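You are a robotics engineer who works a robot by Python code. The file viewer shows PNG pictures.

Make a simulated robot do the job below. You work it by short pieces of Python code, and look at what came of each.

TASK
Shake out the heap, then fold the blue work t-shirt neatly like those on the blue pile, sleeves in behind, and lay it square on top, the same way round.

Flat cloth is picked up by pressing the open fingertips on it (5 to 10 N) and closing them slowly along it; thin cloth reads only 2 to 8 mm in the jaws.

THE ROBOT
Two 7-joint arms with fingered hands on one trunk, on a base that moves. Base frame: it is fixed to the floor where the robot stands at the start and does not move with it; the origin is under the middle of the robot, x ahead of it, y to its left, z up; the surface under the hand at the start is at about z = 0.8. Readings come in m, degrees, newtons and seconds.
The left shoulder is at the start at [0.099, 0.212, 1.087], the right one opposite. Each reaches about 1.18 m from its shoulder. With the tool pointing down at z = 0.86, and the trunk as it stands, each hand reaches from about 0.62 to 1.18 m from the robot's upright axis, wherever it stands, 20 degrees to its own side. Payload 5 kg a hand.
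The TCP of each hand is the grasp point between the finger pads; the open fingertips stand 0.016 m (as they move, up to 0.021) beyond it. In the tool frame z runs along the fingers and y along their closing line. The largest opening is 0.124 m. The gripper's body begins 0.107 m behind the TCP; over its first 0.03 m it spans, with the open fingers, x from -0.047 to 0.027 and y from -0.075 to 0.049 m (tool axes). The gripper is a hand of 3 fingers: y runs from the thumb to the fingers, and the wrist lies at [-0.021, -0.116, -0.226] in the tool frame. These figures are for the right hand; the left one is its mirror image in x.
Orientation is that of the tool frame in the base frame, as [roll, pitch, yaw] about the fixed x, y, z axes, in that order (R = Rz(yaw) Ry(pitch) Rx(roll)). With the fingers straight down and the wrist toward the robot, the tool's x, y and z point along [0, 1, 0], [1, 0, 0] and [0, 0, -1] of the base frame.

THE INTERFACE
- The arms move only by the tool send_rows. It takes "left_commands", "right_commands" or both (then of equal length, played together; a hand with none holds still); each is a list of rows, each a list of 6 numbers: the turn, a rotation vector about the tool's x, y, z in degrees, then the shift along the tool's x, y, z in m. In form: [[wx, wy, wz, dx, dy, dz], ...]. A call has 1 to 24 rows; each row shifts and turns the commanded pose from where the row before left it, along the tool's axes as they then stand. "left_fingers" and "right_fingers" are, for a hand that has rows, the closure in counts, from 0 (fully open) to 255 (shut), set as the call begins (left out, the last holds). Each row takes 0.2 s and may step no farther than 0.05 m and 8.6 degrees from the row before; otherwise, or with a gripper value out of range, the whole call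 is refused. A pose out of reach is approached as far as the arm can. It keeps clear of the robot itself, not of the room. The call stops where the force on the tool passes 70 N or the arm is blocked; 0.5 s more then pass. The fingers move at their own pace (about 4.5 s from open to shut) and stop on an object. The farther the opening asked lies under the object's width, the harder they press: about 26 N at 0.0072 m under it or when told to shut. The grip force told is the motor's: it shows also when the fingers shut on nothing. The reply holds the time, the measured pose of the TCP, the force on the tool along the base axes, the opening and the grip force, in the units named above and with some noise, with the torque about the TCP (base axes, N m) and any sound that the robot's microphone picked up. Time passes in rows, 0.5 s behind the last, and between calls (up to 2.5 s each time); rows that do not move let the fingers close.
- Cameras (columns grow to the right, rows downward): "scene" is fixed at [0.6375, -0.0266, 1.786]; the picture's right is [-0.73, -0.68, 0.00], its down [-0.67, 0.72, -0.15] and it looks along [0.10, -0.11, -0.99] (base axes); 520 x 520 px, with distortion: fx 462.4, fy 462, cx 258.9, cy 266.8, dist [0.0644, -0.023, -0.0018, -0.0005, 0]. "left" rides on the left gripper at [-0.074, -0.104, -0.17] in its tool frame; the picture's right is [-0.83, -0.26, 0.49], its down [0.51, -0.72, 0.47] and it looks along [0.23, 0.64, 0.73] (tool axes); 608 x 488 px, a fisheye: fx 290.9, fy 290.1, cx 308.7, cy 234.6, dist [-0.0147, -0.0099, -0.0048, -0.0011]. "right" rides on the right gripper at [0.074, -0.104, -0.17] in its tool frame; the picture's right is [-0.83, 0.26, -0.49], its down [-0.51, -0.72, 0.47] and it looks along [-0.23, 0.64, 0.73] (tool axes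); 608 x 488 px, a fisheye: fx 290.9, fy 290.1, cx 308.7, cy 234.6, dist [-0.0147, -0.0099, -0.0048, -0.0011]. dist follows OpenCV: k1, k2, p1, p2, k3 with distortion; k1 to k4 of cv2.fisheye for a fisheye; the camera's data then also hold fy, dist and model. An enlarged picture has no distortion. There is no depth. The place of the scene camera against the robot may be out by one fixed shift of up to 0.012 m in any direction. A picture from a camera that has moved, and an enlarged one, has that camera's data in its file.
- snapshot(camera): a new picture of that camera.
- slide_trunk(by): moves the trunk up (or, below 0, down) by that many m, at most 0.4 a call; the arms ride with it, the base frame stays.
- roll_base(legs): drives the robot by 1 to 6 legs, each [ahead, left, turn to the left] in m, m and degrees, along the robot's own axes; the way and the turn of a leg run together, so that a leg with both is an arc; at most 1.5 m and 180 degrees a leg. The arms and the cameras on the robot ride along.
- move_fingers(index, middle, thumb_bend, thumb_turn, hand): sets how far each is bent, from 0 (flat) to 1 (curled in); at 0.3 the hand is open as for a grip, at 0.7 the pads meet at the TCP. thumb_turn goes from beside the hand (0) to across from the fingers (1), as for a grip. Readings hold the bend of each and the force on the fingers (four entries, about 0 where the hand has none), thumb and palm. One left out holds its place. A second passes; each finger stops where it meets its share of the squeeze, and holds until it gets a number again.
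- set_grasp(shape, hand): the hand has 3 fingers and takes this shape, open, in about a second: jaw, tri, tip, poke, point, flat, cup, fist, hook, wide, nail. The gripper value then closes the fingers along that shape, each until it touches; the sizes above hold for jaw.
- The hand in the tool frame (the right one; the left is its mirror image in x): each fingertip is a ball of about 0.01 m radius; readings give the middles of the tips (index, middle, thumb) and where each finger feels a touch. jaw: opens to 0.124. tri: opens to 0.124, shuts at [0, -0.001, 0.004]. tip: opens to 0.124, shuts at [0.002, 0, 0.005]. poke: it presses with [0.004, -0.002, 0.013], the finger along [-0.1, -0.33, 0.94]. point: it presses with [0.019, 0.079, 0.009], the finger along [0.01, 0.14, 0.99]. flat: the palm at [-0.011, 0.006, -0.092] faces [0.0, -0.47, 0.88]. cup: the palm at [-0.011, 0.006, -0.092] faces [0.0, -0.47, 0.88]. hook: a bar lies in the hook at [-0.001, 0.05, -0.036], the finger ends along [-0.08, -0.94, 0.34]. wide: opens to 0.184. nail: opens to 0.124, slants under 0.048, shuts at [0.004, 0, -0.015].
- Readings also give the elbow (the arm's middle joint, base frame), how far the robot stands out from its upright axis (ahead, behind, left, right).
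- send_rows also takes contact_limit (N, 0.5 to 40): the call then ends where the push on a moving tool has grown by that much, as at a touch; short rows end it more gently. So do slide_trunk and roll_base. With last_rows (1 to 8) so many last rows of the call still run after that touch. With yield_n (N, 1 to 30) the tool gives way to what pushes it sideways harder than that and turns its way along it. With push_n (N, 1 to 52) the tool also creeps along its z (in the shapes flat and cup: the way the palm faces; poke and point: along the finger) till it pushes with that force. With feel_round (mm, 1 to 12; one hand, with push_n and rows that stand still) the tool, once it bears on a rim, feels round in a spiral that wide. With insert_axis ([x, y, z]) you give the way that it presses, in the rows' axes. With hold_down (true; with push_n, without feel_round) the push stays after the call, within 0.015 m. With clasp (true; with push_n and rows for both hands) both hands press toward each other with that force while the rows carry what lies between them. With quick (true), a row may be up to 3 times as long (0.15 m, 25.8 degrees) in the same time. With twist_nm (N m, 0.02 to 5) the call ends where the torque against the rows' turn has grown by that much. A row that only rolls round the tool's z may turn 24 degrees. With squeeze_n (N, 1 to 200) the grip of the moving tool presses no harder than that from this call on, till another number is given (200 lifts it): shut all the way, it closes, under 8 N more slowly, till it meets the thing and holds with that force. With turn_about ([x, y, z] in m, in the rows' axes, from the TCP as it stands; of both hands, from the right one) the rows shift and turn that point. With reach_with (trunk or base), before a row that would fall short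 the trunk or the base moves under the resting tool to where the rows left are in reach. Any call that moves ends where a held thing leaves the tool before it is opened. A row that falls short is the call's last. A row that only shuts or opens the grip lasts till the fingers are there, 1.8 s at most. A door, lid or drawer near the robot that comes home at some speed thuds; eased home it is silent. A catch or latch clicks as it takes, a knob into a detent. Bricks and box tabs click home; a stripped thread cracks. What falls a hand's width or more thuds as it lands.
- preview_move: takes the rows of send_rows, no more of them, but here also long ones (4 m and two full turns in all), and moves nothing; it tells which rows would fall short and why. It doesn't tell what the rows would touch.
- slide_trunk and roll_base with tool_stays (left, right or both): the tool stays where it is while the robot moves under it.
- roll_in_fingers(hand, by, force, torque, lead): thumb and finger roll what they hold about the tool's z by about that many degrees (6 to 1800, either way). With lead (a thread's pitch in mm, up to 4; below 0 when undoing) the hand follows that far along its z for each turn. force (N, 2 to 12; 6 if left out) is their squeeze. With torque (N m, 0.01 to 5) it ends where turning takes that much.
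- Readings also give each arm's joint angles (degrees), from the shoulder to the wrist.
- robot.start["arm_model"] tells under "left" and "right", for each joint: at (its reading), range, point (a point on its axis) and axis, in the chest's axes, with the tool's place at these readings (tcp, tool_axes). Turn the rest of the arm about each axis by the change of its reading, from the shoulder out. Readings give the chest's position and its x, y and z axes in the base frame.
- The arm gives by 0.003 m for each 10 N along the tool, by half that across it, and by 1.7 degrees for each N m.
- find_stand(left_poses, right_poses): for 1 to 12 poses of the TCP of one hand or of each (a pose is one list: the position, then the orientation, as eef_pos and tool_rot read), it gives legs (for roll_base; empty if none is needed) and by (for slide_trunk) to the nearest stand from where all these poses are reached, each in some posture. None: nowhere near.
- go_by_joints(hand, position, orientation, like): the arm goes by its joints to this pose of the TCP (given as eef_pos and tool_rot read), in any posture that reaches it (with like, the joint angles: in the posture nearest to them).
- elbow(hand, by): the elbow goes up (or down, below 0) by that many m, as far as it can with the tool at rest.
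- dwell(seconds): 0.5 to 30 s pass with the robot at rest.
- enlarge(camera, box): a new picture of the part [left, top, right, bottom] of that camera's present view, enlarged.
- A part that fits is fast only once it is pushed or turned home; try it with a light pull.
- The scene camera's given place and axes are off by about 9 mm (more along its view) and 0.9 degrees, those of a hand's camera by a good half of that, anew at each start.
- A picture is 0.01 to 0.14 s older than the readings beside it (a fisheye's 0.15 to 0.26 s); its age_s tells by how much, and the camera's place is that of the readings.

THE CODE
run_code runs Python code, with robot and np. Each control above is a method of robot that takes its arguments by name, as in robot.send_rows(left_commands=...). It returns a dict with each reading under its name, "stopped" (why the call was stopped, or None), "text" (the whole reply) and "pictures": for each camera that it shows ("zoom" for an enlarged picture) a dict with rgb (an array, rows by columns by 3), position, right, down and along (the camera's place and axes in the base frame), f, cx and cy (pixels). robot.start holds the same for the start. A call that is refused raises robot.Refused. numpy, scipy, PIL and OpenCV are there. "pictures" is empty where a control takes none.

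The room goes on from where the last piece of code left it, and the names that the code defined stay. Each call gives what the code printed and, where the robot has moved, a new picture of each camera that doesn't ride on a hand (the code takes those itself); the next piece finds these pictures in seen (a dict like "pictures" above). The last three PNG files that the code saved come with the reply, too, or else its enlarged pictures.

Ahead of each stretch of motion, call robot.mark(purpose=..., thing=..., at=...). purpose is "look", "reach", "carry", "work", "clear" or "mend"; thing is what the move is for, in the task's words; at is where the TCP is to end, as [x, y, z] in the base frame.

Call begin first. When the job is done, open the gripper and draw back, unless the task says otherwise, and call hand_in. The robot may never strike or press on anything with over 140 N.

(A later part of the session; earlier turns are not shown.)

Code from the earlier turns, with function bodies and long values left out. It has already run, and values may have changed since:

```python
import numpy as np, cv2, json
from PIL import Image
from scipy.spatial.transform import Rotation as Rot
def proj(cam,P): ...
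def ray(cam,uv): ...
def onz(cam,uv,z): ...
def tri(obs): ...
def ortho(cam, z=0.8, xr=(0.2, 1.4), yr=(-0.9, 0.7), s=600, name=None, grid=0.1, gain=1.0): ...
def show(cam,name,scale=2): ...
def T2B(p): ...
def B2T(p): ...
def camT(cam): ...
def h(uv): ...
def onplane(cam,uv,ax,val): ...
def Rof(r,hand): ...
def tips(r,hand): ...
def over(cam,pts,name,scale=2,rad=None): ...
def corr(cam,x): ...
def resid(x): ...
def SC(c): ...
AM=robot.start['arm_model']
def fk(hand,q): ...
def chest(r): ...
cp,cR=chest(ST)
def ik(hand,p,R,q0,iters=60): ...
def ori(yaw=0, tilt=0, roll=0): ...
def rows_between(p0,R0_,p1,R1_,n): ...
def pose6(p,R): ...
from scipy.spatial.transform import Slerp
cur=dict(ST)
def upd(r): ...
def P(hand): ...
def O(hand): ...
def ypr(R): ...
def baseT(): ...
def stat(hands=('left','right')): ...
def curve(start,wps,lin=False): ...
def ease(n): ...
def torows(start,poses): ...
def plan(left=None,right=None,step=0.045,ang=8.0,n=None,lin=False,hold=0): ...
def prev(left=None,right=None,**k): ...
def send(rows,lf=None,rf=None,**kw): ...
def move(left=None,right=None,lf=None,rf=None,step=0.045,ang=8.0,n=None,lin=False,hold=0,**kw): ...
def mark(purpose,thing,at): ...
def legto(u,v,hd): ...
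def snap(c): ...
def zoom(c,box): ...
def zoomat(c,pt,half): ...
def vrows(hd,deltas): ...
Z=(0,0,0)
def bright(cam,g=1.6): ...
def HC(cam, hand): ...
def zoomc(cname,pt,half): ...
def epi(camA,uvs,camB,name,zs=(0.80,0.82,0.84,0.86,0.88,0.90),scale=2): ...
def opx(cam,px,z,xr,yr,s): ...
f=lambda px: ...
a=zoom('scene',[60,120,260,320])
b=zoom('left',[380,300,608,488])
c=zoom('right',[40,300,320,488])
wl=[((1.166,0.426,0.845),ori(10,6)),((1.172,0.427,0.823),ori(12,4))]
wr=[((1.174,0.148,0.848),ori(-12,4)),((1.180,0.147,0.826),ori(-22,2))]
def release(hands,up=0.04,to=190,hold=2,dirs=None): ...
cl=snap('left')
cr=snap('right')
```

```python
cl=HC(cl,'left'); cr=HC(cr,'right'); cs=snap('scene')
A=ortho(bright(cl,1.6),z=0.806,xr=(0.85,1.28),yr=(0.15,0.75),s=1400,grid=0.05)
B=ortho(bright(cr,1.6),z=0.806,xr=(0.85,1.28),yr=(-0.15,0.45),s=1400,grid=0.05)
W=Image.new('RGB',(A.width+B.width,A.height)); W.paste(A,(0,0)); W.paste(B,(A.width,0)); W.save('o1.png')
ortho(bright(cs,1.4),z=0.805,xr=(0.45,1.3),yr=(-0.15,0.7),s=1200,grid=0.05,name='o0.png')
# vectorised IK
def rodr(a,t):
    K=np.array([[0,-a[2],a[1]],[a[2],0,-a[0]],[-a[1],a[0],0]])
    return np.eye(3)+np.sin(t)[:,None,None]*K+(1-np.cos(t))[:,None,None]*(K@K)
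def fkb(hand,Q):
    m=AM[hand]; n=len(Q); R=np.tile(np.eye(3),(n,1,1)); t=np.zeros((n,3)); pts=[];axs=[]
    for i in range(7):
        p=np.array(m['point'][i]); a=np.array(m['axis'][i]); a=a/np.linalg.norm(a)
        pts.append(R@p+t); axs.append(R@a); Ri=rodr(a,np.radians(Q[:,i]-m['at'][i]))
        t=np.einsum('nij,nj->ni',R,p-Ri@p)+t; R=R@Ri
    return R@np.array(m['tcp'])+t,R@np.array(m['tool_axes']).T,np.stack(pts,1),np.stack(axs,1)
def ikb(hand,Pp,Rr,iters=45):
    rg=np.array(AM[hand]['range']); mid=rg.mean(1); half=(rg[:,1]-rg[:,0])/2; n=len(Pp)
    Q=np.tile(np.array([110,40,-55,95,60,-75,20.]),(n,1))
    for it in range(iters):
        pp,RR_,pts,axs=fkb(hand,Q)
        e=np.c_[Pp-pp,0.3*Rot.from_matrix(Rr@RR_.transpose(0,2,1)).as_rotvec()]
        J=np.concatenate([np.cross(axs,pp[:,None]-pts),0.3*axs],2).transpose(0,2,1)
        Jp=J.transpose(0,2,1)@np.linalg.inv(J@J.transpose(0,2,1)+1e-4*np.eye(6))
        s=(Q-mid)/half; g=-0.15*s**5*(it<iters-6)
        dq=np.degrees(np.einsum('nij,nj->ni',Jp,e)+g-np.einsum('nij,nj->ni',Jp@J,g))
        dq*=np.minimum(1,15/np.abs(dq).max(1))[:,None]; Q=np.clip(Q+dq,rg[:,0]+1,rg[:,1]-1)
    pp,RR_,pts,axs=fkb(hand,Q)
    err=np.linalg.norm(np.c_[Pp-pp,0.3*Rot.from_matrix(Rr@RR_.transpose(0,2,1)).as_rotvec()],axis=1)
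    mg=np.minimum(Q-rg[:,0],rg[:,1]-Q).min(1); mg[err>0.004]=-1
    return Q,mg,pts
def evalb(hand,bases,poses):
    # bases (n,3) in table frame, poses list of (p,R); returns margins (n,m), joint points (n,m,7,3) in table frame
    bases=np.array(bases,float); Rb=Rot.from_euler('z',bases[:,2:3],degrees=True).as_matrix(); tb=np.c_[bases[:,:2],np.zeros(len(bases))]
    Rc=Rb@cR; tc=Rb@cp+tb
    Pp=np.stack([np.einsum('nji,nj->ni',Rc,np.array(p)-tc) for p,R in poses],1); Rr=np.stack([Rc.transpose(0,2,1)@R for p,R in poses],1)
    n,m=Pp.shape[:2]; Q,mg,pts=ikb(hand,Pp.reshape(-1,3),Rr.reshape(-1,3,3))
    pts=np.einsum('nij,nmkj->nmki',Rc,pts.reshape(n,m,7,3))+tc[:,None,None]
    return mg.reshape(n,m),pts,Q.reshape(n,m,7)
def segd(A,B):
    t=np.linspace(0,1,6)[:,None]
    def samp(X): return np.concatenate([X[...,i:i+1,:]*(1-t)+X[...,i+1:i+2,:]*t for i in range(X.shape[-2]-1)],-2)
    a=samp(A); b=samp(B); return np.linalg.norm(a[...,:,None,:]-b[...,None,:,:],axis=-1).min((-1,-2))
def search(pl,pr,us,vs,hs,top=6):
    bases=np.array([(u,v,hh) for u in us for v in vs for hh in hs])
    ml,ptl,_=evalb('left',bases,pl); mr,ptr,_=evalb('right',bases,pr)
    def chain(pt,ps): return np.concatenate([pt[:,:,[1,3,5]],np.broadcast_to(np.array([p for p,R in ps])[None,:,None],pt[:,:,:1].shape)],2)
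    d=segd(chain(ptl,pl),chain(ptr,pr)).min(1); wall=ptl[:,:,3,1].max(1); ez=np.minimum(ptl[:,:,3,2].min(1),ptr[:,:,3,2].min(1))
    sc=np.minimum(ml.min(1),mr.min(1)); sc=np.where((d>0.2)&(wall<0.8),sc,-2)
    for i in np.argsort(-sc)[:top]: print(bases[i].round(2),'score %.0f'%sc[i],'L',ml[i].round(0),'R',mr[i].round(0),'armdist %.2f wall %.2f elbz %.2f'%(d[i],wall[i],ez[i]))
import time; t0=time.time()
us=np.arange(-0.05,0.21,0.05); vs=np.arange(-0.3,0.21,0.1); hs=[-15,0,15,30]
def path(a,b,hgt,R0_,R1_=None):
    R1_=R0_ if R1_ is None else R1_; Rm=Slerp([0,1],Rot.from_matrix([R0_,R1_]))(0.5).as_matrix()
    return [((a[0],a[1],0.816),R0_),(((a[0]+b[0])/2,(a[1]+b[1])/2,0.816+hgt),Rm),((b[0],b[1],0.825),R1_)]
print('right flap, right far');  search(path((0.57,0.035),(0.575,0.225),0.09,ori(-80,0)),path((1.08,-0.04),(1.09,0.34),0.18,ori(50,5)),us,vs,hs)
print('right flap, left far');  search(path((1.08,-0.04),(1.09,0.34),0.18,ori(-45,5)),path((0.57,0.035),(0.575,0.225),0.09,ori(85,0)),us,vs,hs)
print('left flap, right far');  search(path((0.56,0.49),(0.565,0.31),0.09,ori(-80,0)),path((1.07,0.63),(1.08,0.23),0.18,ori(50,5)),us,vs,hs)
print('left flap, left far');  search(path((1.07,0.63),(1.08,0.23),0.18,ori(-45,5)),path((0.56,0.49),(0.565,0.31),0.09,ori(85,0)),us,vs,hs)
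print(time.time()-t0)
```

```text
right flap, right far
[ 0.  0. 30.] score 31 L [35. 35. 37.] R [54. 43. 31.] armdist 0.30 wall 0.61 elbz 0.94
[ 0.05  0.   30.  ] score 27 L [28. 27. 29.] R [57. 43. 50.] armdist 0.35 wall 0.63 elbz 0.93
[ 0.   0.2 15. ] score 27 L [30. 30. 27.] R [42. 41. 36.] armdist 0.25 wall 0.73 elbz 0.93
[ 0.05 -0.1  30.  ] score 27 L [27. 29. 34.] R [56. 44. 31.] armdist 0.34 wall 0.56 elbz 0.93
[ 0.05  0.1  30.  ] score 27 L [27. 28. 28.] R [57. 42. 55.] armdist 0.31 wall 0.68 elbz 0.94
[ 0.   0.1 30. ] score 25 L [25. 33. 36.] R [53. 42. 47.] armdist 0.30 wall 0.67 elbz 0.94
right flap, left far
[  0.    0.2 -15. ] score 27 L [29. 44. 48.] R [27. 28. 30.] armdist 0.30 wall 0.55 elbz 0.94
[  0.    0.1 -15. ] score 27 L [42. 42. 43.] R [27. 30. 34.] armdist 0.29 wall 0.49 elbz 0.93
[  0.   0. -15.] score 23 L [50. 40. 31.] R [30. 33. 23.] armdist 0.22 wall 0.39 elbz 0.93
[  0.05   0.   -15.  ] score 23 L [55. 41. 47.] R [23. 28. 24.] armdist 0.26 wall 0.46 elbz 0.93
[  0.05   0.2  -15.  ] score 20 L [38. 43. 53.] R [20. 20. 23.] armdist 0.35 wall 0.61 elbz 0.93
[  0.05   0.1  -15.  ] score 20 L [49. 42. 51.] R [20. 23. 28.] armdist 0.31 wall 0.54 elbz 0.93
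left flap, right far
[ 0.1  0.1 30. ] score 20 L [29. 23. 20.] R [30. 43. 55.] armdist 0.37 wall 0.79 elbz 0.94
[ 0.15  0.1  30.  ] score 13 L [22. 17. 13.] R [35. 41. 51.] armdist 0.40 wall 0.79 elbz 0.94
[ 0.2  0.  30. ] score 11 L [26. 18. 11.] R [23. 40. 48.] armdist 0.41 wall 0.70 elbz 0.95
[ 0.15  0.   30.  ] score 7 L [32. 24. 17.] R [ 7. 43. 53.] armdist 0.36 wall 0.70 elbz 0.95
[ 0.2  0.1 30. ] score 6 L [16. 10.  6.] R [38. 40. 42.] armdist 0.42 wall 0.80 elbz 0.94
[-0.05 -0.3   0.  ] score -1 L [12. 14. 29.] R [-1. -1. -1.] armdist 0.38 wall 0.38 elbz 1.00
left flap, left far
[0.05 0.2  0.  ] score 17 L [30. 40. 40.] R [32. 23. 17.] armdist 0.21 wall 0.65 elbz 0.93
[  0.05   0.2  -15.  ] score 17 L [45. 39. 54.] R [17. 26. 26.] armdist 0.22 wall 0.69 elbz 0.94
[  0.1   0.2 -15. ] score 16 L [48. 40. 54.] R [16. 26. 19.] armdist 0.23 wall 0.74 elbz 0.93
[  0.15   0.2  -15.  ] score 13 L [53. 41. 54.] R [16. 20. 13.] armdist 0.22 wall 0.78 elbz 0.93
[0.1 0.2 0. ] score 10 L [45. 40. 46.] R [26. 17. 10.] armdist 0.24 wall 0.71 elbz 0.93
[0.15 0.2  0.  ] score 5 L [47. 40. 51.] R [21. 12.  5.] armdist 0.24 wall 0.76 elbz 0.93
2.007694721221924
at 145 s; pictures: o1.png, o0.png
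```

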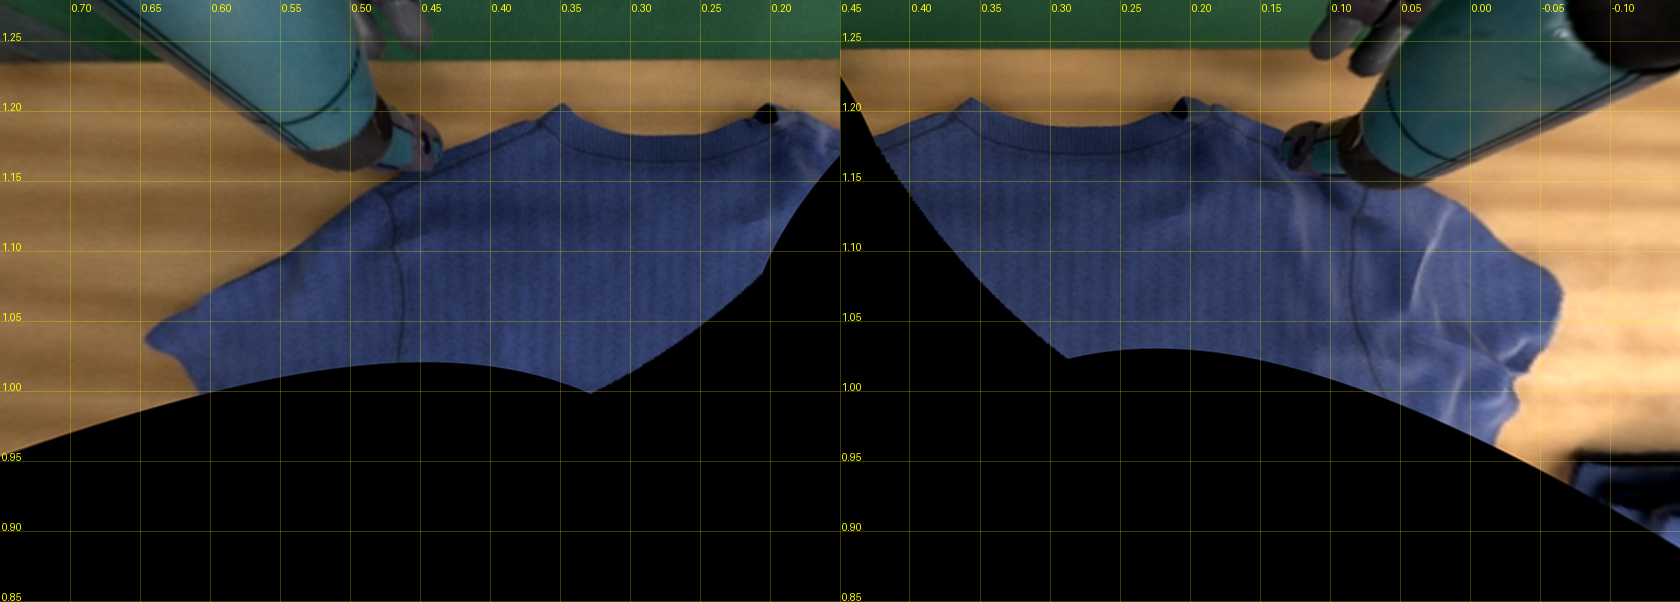

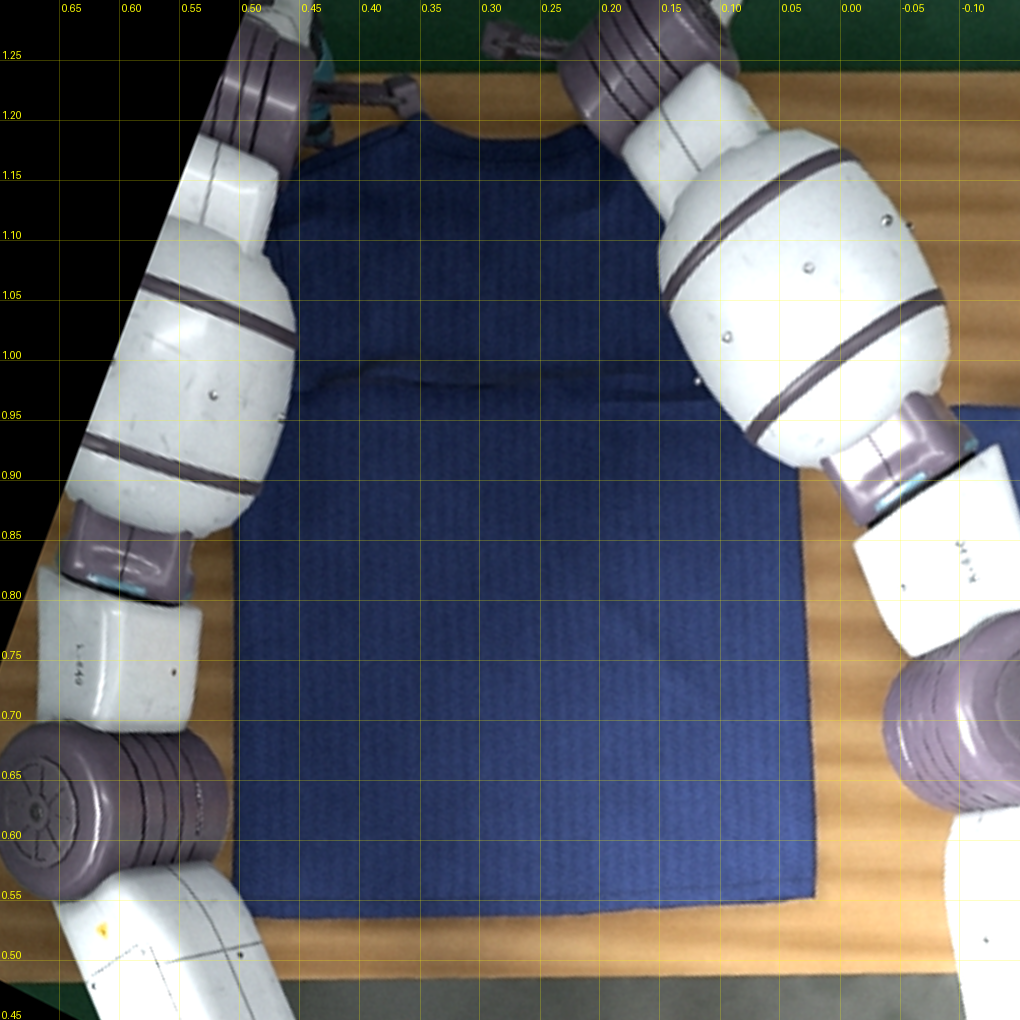

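```python
pl=path((0.555,0.495),(0.56,0.305),0.09,ori(-85,0))+path((0.57,0.03),(0.575,0.22),0.09,ori(-85,0))
pr=path((1.04,0.615),(1.05,0.2),0.18,ori(55,5),ori(85,5))+path((1.065,-0.045),(1.075,0.345),0.18,ori(72,3),ori(72,8))
search(pl,pr,np.arange(0.02,0.17,0.02),np.arange(-0.02,0.15,0.03),[25,30,35,40,45],top=8)
```

```text
[ 0.08  0.04 35.  ] score 28 L [30. 31. 29. 29. 28. 28.] R [32. 42. 45. 49. 38. 54.] armdist 0.33 wall 0.72 elbz 0.94
[1.e-01 1.e-02 4.e+01] score 27 L [28. 29. 30. 28. 27. 29.] R [39. 42. 48. 52. 40. 55.] armdist 0.34 wall 0.69 elbz 0.94
[ 1.e-01 -2.e-02  4.e+01] score 27 L [27. 28. 32. 28. 28. 30.] R [28. 43. 48. 56. 40. 55.] armdist 0.35 wall 0.66 elbz 0.93
[8.e-02 1.e-02 4.e+01] score 27 L [28. 29. 33. 27. 31. 32.] R [31. 42. 46. 54. 39. 55.] armdist 0.34 wall 0.69 elbz 0.94
[ 1.2e-01 -2.0e-02  4.5e+01] score 26 L [26. 28. 32. 27. 28. 30.] R [44. 42. 51. 45. 42. 57.] armdist 0.34 wall 0.66 elbz 0.94
[ 0.06  0.1  30.  ] score 26 L [33. 30. 27. 26. 29. 28.] R [31. 41. 41. 43. 36. 52.] armdist 0.30 wall 0.78 elbz 0.94
[ 1.0e-01 -2.0e-02  4.5e+01] score 26 L [26. 27. 35. 26. 31. 33.] R [38. 42. 50. 45. 41. 56.] armdist 0.35 wall 0.65 elbz 0.94
[ 0.08  0.07 35.  ] score 25 L [31. 32. 28. 25. 28. 28.] R [38. 42. 44. 49. 38. 54.] armdist 0.31 wall 0.75 elbz 0.94
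at 145 s; pictures: none, as the robot has not moved
```

```python
def viabase(p,R,bnew):
    # pose (in the present stand) that becomes p,R once the base stands at bnew
    b=baseT(); Rz=Rot.from_euler('z',b[2]-bnew[2],degrees=True).as_matrix()
    return (Rz@(np.array(p,float)-[bnew[0],bnew[1],0])+[b[0],b[1],0],Rz@R)
BN=(0.10,0.01,40)
tl=viabase((0.56,0.49,0.92),ori(-85,0),BN); tr=viabase((1.035,0.605,0.92),ori(55,5),BN); print(tl[0],tr[0])
wl=[((1.06,0.39,0.94),ori(-20,3)),tl]; wr=[((1.185,0.10,0.915),ori(-10,3)),tr]
prev(left=wl,right=wr)
mark('reach','left sleeve and left hem corner',(1.04,0.615,0.82))
move(left=wl,right=wr,step=0.045); stat()
```

```text
[0.76382053 0.17201588 0.92      ] [ 1.20123241 -0.04597688  0.92      ]
19 rows; every row is in reach
left fingertips at the last pose, as now bent (base frame): [[0.748, -0.123, 0.916], [0.761, -0.143, 0.916], [0.798, -0.099, 0.917]]
right fingertips at the last pose, as now bent (base frame): [[1.133, -0.469, 0.918], [1.13, -0.493, 0.918], [1.077, -0.471, 0.915]]
["left joints allow a turn about the tool's z of: [120.0, -220.0]", "right joints allow a turn about the tool's z of: [70.0, -30.0]"]
left P [0.7642 0.1711 0.9204] ypr [-1.248e+02 -1.000e-01 -1.000e-01] F [ 0.2 -0.2  0.2] gap 0.033 grip 0.0 ff [0.0, 0.1, 0.0, 0.0, 0.0, 0.1] q [103.5, 34.7, -50.8, 99.5, 109.3, -100.9, -58.2] elb [0.59 0.56 0.95]
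right P [ 1.2016 -0.0469  0.921 ] ypr [15.1  5.   0.2] F [-0.3  0.3  0.2] gap 0.0363 grip 0.1 ff [0.0, 0.1, 0.0, 0.0, 0.1, 0.0] q [121.8, 19.8, -69.7, 45.6, 67.3, -58.8, 9.7] elb [ 0.66 -0.25  1.06]
base [ 0.103  0.101 -0.1  ] t 148.9 stopped None chest [0.2086, 0.023, 1.0997]
at 149 s; pictures: scene
```

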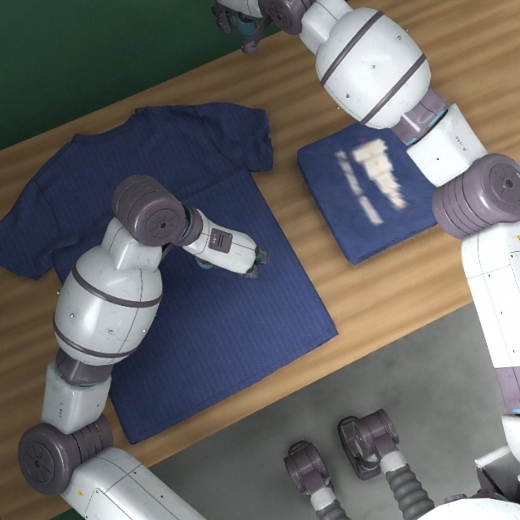

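```python
FLAT=zoom('scene',[0,80,380,460]); ortho(bright(FLAT,1.4),z=0.805,xr=(0.45,1.3),yr=(-0.15,0.7),s=1200,grid=0.05,name='o0.png')
r=upd(robot.roll_base(legs=[legto(*BN)])); stat(); print([l for l in r['text'].split('\n') if 'lean' in l or 'bump' in l])
cl=HC(snap('left'),'left'); cr=HC(snap('right'),'right')
A=ortho(bright(cl,1.4),z=0.805,xr=(0.46,0.76),yr=(0.32,0.62),s=2500,grid=0.02)
B=ortho(bright(cr,1.4),z=0.806,xr=(0.88,1.18),yr=(0.42,0.72),s=2500,grid=0.02)
def side(A,B,name):
    W=Image.new('RGB',(A.width+B.width,max(A.height,B.height))); W.paste(A,(0,0)); W.paste(B,(A.width,0)); W.save(name)
side(A,B,'o1.png')
```

```text
left P [0.557  0.4892 0.9204] ypr [-84.6  -0.1  -0.1] F [ 0.4 -0.3 -0.1] gap 0.033 grip 0.0 ff [0.1, 0.0, 0.1, 0.1, 0.1, 0.1] q [103.6, 34.6, -50.9, 99.4, 109.3, -100.9, -58.3] elb [0.17 0.67 0.95]
right P [1.031  0.6058 0.9204] ypr [55.4  5.   0.2] F [ 0.  -0.3  0. ] gap 0.0363 grip 0.0 ff [0.0, 0.1, 0.0, 0.0, 0.0, 0.0] q [121.8, 19.8, -69.7, 45.7, 67.2, -58.9, 9.8] elb [0.75 0.11 1.06]
base [9.80e-02 5.00e-03 4.01e+01] t 151.3 stopped None chest [0.1745, -0.0047, 1.0996]
[]
at 151 s; pictures: scene, o0.png, o1.png
```

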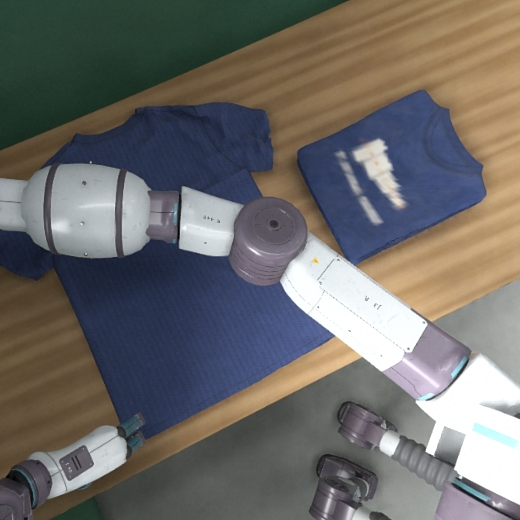

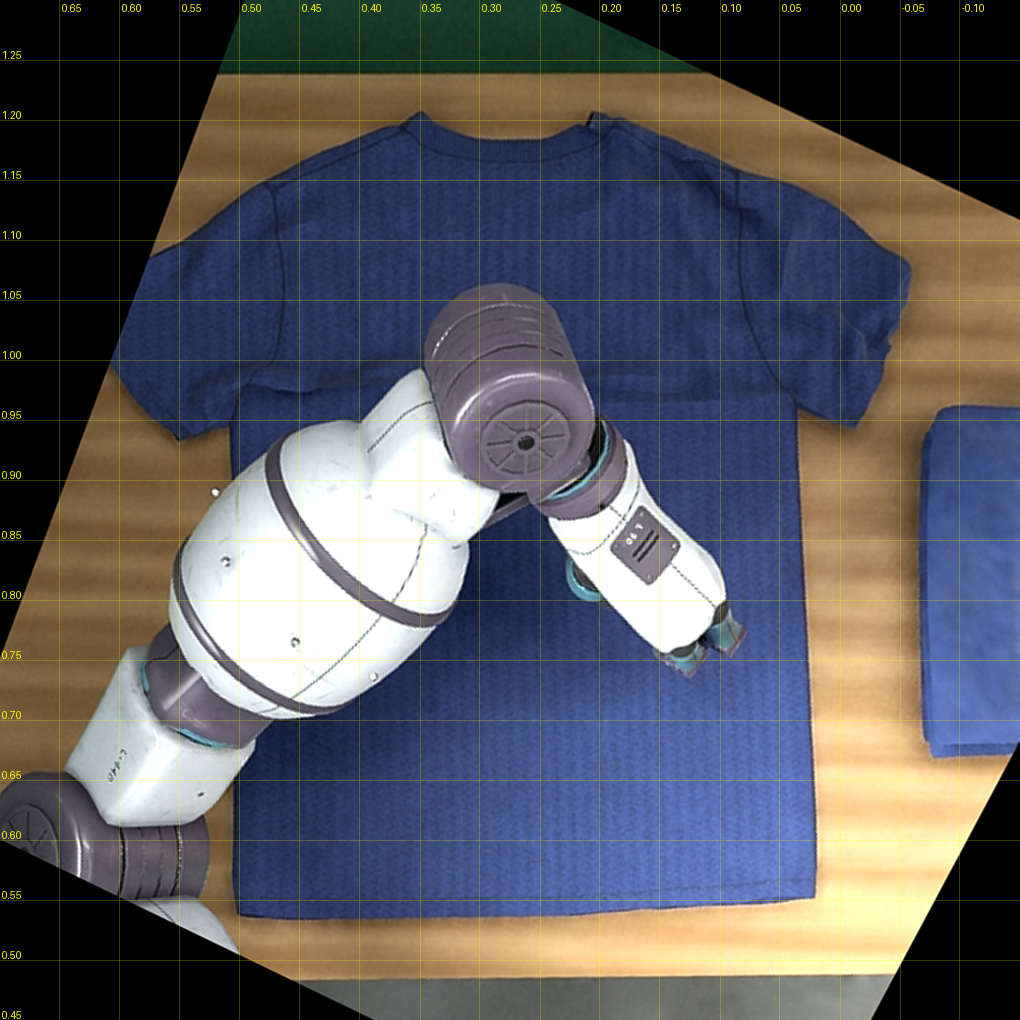

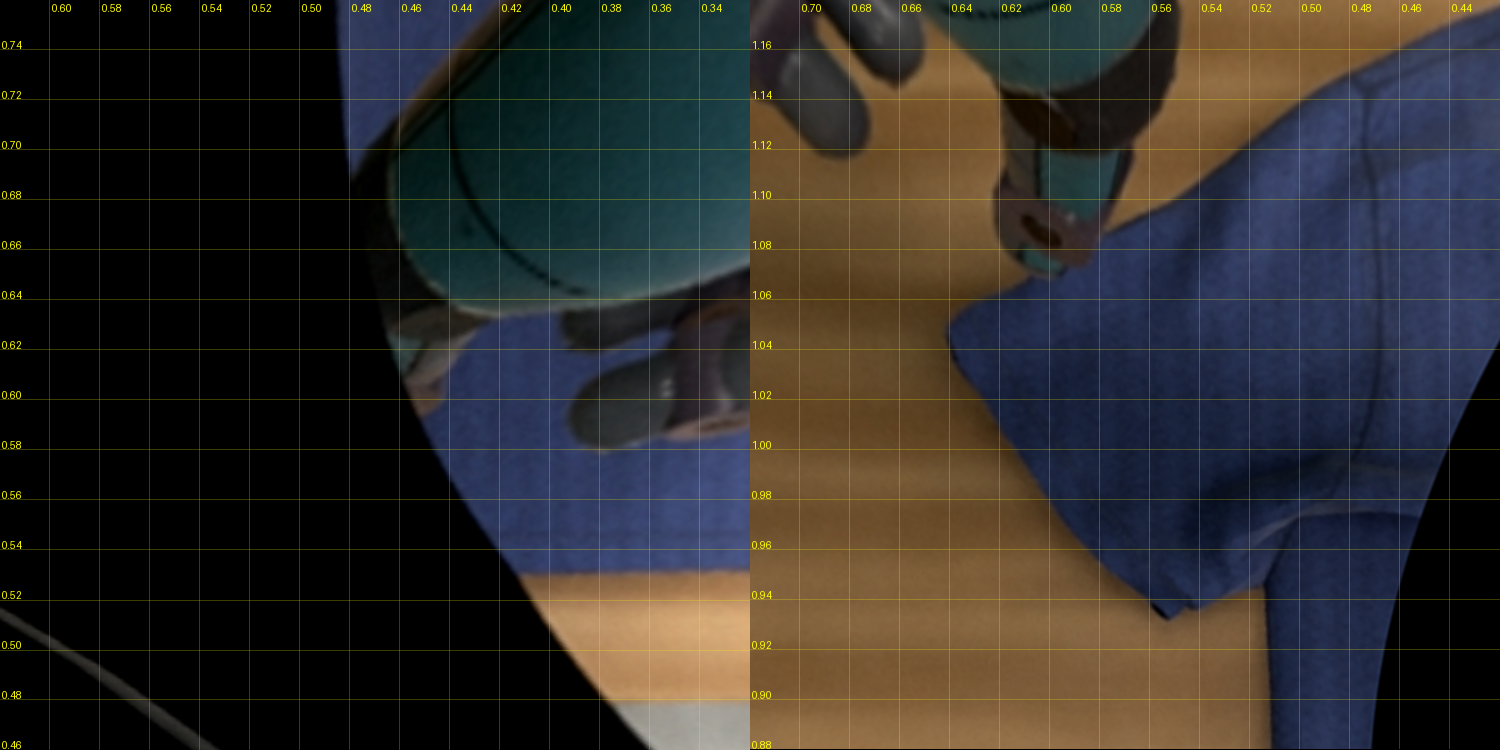

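```python
RL=ori(-86,0); RR=ori(55,2)
move(left=[((0.556,0.497,0.824),RL)],right=[((1.046,0.614,0.830),RR)],lf=182,rf=178,step=0.02,hold=1); stat()
def look(half=85,g=1.4):
    cl=zoomc('left',P('left'),half); cr=zoomc('right',P('right'),half)
    side(Image.fromarray(bright(cl,g)['rgb']),Image.fromarray(bright(cr,g)['rgb']),'hands.png'); return cl,cr
cl,cr=look()
cs=zoomc('scene',(0.56,0.48,0.81),45); over(bright(cs,1.4),B2T(tips(cur,'left')),'z1.png',rad=0.01)
```

```text
["left joints allow a turn about the tool's z of: [120.0, -210.0]", "right joints allow a turn about the tool's z of: [60.0, -10.0]"]
left P [0.5552 0.4974 0.824 ] ypr [-86.   -0.1  -0.2] F [ 0.1 -0.3  0.2] gap 0.034 grip 0.0 ff [0.1, 0.0, 0.1, 0.0, 0.0, 0.1] q [96.9, 35.8, -53.5, 98.5, 104.1, -97.7, -66.0] elb [0.15 0.66 0.91]
right P [1.0455 0.6147 0.8306] ypr [55.2  2.3  0.2] F [-0.4 -0.5  0.2] gap 0.038 grip 0.0 ff [0.0, 0.1, 0.0, 0.0, 0.0, 0.0] q [117.9, 14.0, -68.2, 33.2, 67.6, -54.6, 2.6] elb [0.73 0.15 1.03]
base [9.80e-02 5.00e-03 4.02e+01] t 153.1 stopped None chest [0.174, -0.0044, 1.0998]
at 153 s; pictures: scene, hands.png, z1.png
```

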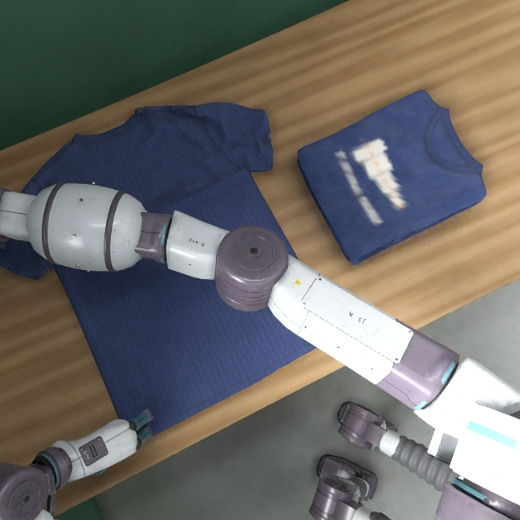

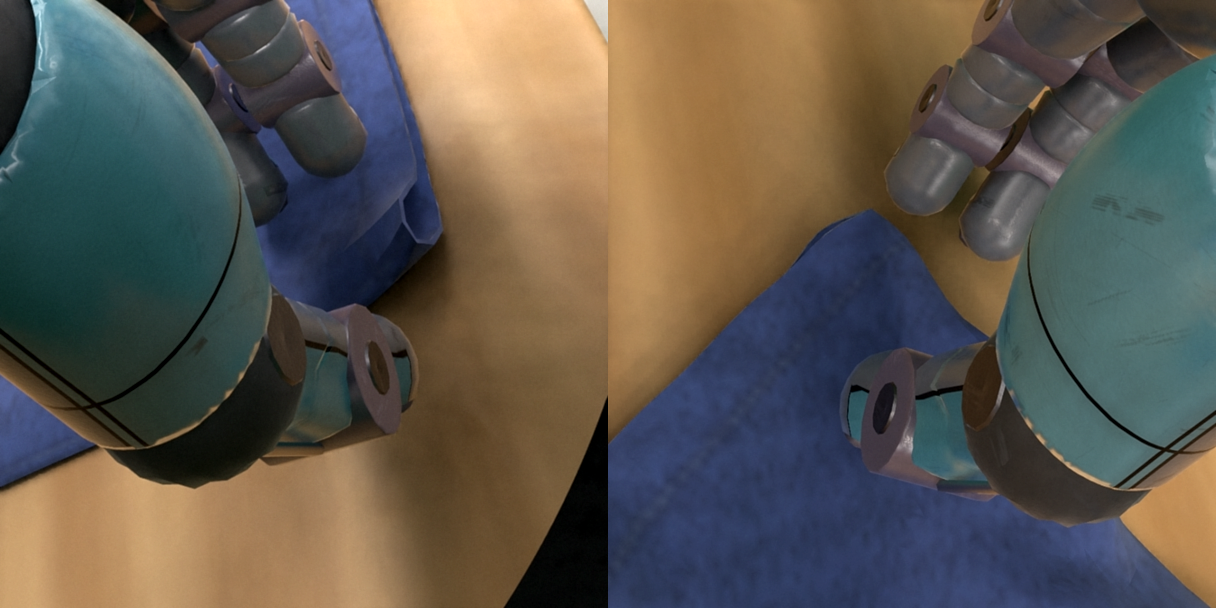

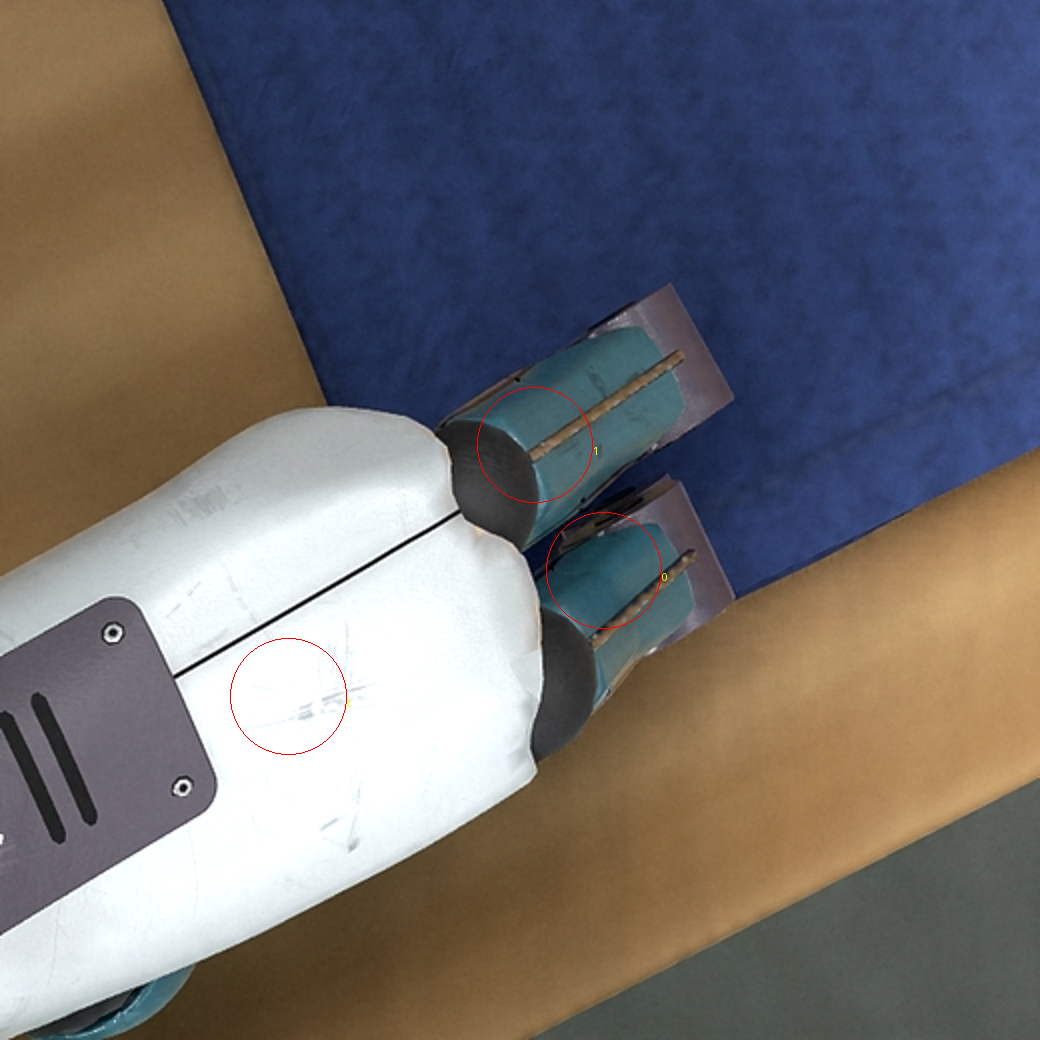

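```python
print('hem corner by hand cam',onz(cl,(440,240),0.806).round(3),onz(cl,(100,448),0.803).round(3))
def pinch(hands,shift=None,n=6,push=6,pre=5):
    send({hd:[[0.]*6]*pre for hd in hands},push_n=push); stat(hands)
    rows={hd:vrows(hd,[Z]+[np.array(shift[hd],float)/n if shift and hd in shift else Z]*n+[Z]) for hd in hands}
    send(rows,lf=255 if 'left' in hands else None,rf=255 if 'right' in hands else None,push_n=push); stat(hands)
pinch(['left','right'],shift={'left':(0,-0.006,0)})
cl,cr=look()
```

```text
hem corner by hand cam [0.531 0.496 0.806] [0.637 0.507 0.803]
["left joints allow a turn about the tool's z of: [120.0, -210.0]", "right joints allow a turn about the tool's z of: [60.0, -10.0]"]
left P [0.5547 0.4967 0.8154] ypr [-86.1  -0.   -0.1] F [0.4 0.1 3.3] gap 0.0347 grip 0.1 ff [0.1, 0.1, 0.0, 0.0, 0.0, 0.0] q [96.2, 35.8, -53.6, 98.4, 103.6, -97.3, -66.6] elb [0.15 0.66 0.9 ]
right P [1.0446 0.6146 0.8264] ypr [55.2  2.2  0.1] F [ 0.1 -0.4  5.8] gap 0.037 grip 0.0 ff [0.0, 0.0, 0.0, 0.0, 0.1, 0.0] q [117.6, 13.8, -68.1, 32.8, 67.5, -54.4, 2.2] elb [0.72 0.15 1.03]
base [9.80e-02 5.00e-03 4.02e+01] t 154.6 stopped None chest [0.1731, -0.0047, 1.0997]
["left joints allow a turn about the tool's z of: [120.0, -210.0]", "right joints allow a turn about the tool's z of: [60.0, -10.0]"]
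left P [0.5552 0.4919 0.815 ] ypr [-86.   -0.2  -0. ] F [0.3 1.5 5.7] gap 0.0 grip 26.0 ff [0.1, 0.0, 0.0, 0.1, 1.3, 0.0] q [96.1, 35.6, -53.7, 99.0, 103.2, -97.0, -66.0] elb [0.15 0.66 0.9 ]
right P [1.0448 0.6145 0.8263] ypr [55.3  1.9 -0.1] F [ 0.8 -0.   5.1] gap 0.0 grip 25.8 ff [0.0, 0.0, 0.0, 0.0, 0.0, 0.0] q [117.7, 13.4, -68.0, 32.2, 67.5, -54.7, 1.8] elb [0.72 0.15 1.03]
base [9.80e-02 5.00e-03 4.02e+01] t 158.3 stopped None chest [0.1731, -0.0047, 1.0996]
at 158 s; pictures: scene, hands.png
```

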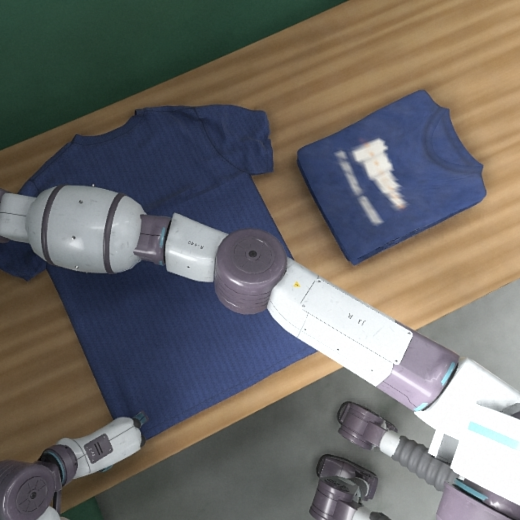

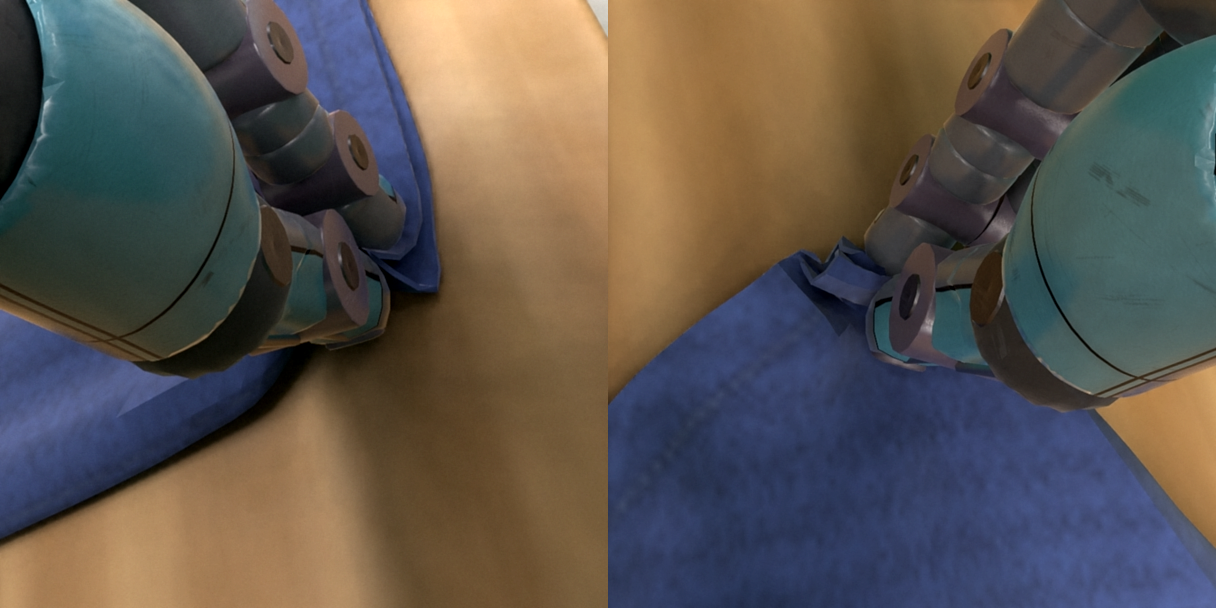

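```python
def arc(p0,p1,H,R0_,R1_,t0=0,t1=1,pw=1.0):
    p0=np.array(p0,float); p1=np.array(p1,float); sl=Slerp([0,1],Rot.from_matrix([R0_,R1_]))
    def f(s):
        t=t0+(t1-t0)*s; k=0.65*(1-np.cos(np.pi*t))/2+0.35*t
        return p0+(p1-p0)*k+[0,0,H*np.sin(np.pi*t)**pw], sl(min(max(t,0),1)).as_matrix()
    return f
AL=(P('left')+[0,0,.002],(0.560,0.328,0.826),0.062,O('left'),ori(-88,0)); AR=(P('right')+[0,0,.002],(1.05,0.23,0.836),0.15,O('right'),ori(85,4))
prev(left=arc(*AL),right=arc(*AR))
mark('work','left side and sleeve (fold in behind)',(1.05,0.23,0.835))
move(left=arc(*AL,0,0.86),right=arc(*AR,0,0.86),step=0.03,hold=1); stat()
cs=zoom('scene',[0,80,380,460]); ortho(bright(cs,1.4),z=0.81,xr=(0.45,1.3),yr=(-0.15,0.7),s=1200,grid=0.05,name='o0.png')
cl=snap('left'); show(bright(cl,1.3),'L.png',1); cr=snap('right'); show(bright(cr,1.3),'R.png')
```

```text
14 rows; every row is in reach
left fingertips at the last pose, as now bent (base frame): [[0.63, 0.105, 0.818], [0.654, 0.096, 0.818], [0.645, 0.115, 0.818]]
right fingertips at the last pose, as now bent (base frame): [[1.059, -0.151, 0.825], [1.076, -0.165, 0.824], [1.057, -0.169, 0.825]]
["left joints allow a turn about the tool's z of: [140.0, -220.0]", "right joints allow a turn about the tool's z of: [210.0, -80.0]"]
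left P [0.5602 0.3408 0.8484] ypr [-87.5   0.3   0.1] F [ 0.6  0.1 -0.2] gap 0.0 grip 26.4 ff [0.0, 0.0, 0.0, 0.0, 0.0, 0.1] q [97.3, 28.0, -56.4, 110.7, 101.5, -92.3, -49.4] elb [0.21 0.63 0.9 ]
right P [1.0483 0.2615 0.8937] ypr [80.6  3.6  0. ] F [-0.3 -0.2 -0.4] gap 0.0 grip 25.8 ff [0.0, 0.1, 0.0, 0.0, 0.0, 0.0] q [106.6, 56.3, -55.8, 76.3, 92.6, -67.7, -26.8] elb [ 0.77 -0.2   1.01]
base [9.80e-02 5.00e-03 4.02e+01] t 162.3 stopped None chest [0.1742, -0.0043, 1.0997]
at 162 s; pictures: scene, o0.png, L.png, R.png
```

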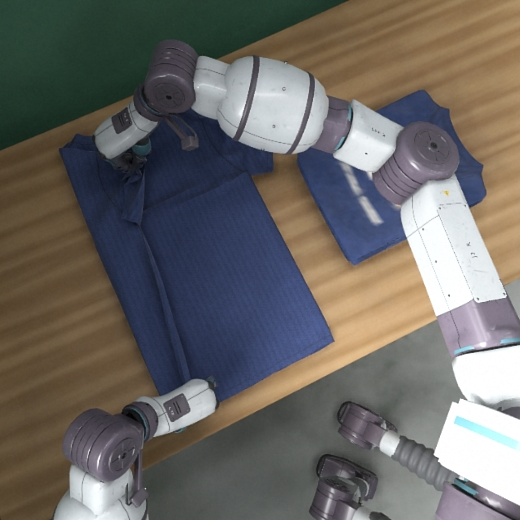

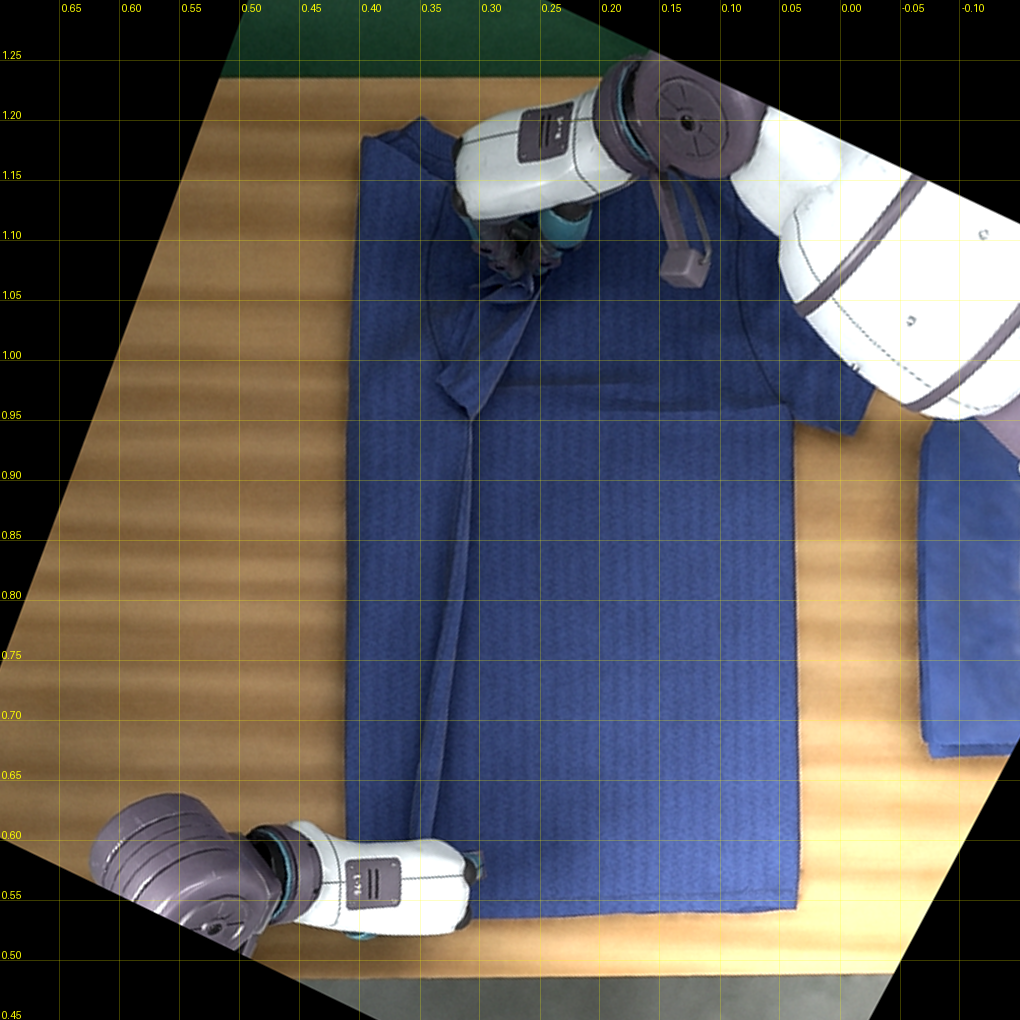

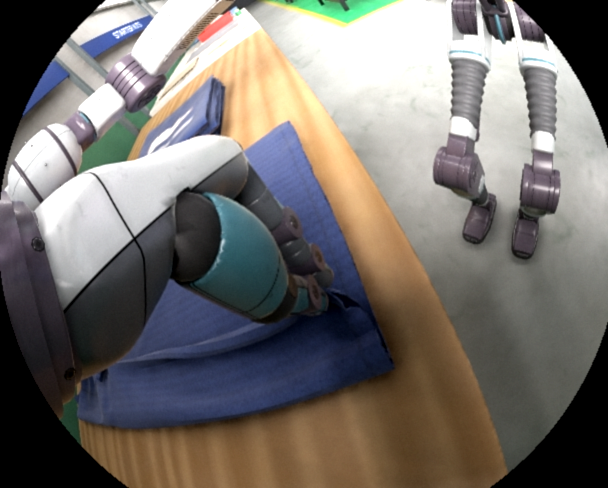

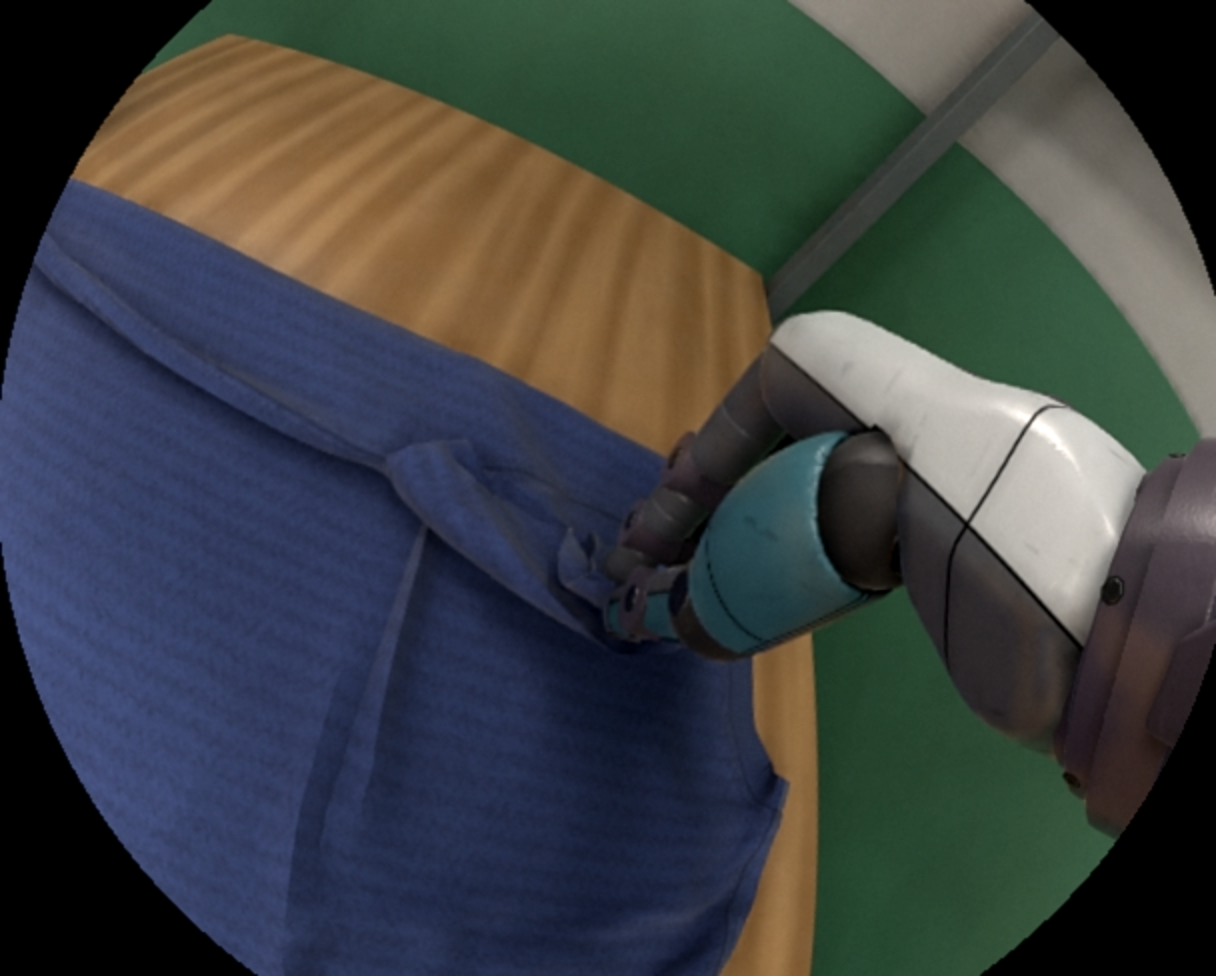

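```python
move(left=[((0.560,0.334,0.826),ori(-88,0))],right=[((1.049,0.254,0.862),ori(86,4)),((1.049,0.251,0.840),ori(90,4))],step=0.014); stat()
mark('clear','left sleeve and hem corner',(1.05,0.23,0.90))
release(['left','right'],up=0.055,to=185,dirs={'left':(0,-0.012,0),'right':(0,-0.012,0)}); stat()
cs=zoom('scene',[0,80,380,460]); ortho(bright(cs,1.4),z=0.81,xr=(0.45,1.3),yr=(-0.15,0.7),s=1200,grid=0.05,name='o0.png')
cl=snap('left'); show(bright(cl,1.3),'L.png',1); cr=snap('right'); show(bright(cr,1.3),'R.png')
```

```text
["left joints allow a turn about the tool's z of: [140.0, -190.0]", "right joints allow a turn about the tool's z of: [220.0, -80.0]"]
left P [0.5599 0.3339 0.8267] ypr [-88.   -0.   -0.3] F [ 0.2 -0.   0.5] gap 0.0 grip 26.3 ff [0.0, 0.0, 0.0, 0.1, 0.0, 0.0] q [95.9, 27.6, -57.6, 110.6, 99.9, -91.7, -50.2] elb [0.21 0.63 0.88]
right P [1.0494 0.2507 0.8396] ypr [90.   4.3  0. ] F [-0.2 -0.2  0.1] gap 0.0 grip 25.6 ff [0.0, 0.0, 0.1, 0.0, 0.1, 0.1] q [102.7, 55.5, -55.1, 71.9, 99.1, -68.0, -41.7] elb [ 0.77 -0.2   0.99]
base [9.80e-02 5.00e-03 4.02e+01] t 164.0 stopped None chest [0.174, -0.0043, 1.0998]
["left joints allow a turn about the tool's z of: [140.0, -210.0]", "right joints allow a turn about the tool's z of: [220.0, -70.0]"]
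left P [0.559  0.3213 0.8813] ypr [-88.   -0.   -0.2] F [ 0.3 -0.3  0.1] gap 0.0337 grip 0.1 ff [0.1, 0.0, 0.0, 0.0, 0.0, 0.0] q [99.5, 25.8, -55.5, 111.6, 103.0, -93.7, -45.4] elb [0.23 0.63 0.91]
right P [1.0485 0.2384 0.8948] ypr [90.   4.3  0. ] F [-0.3 -0.3  0.4] gap 0.0347 grip 0.1 ff [0.0, 0.0, 0.0, 0.1, 0.0, 0.0] q [105.7, 56.5, -53.4, 72.9, 99.1, -72.4, -39.8] elb [ 0.77 -0.21  1.01]
base [9.80e-02 5.00e-03 4.02e+01] t 166.4 stopped None chest [0.1738, -0.0044, 1.0998]
at 166 s; pictures: scene, o0.png, L.png, R.png
```

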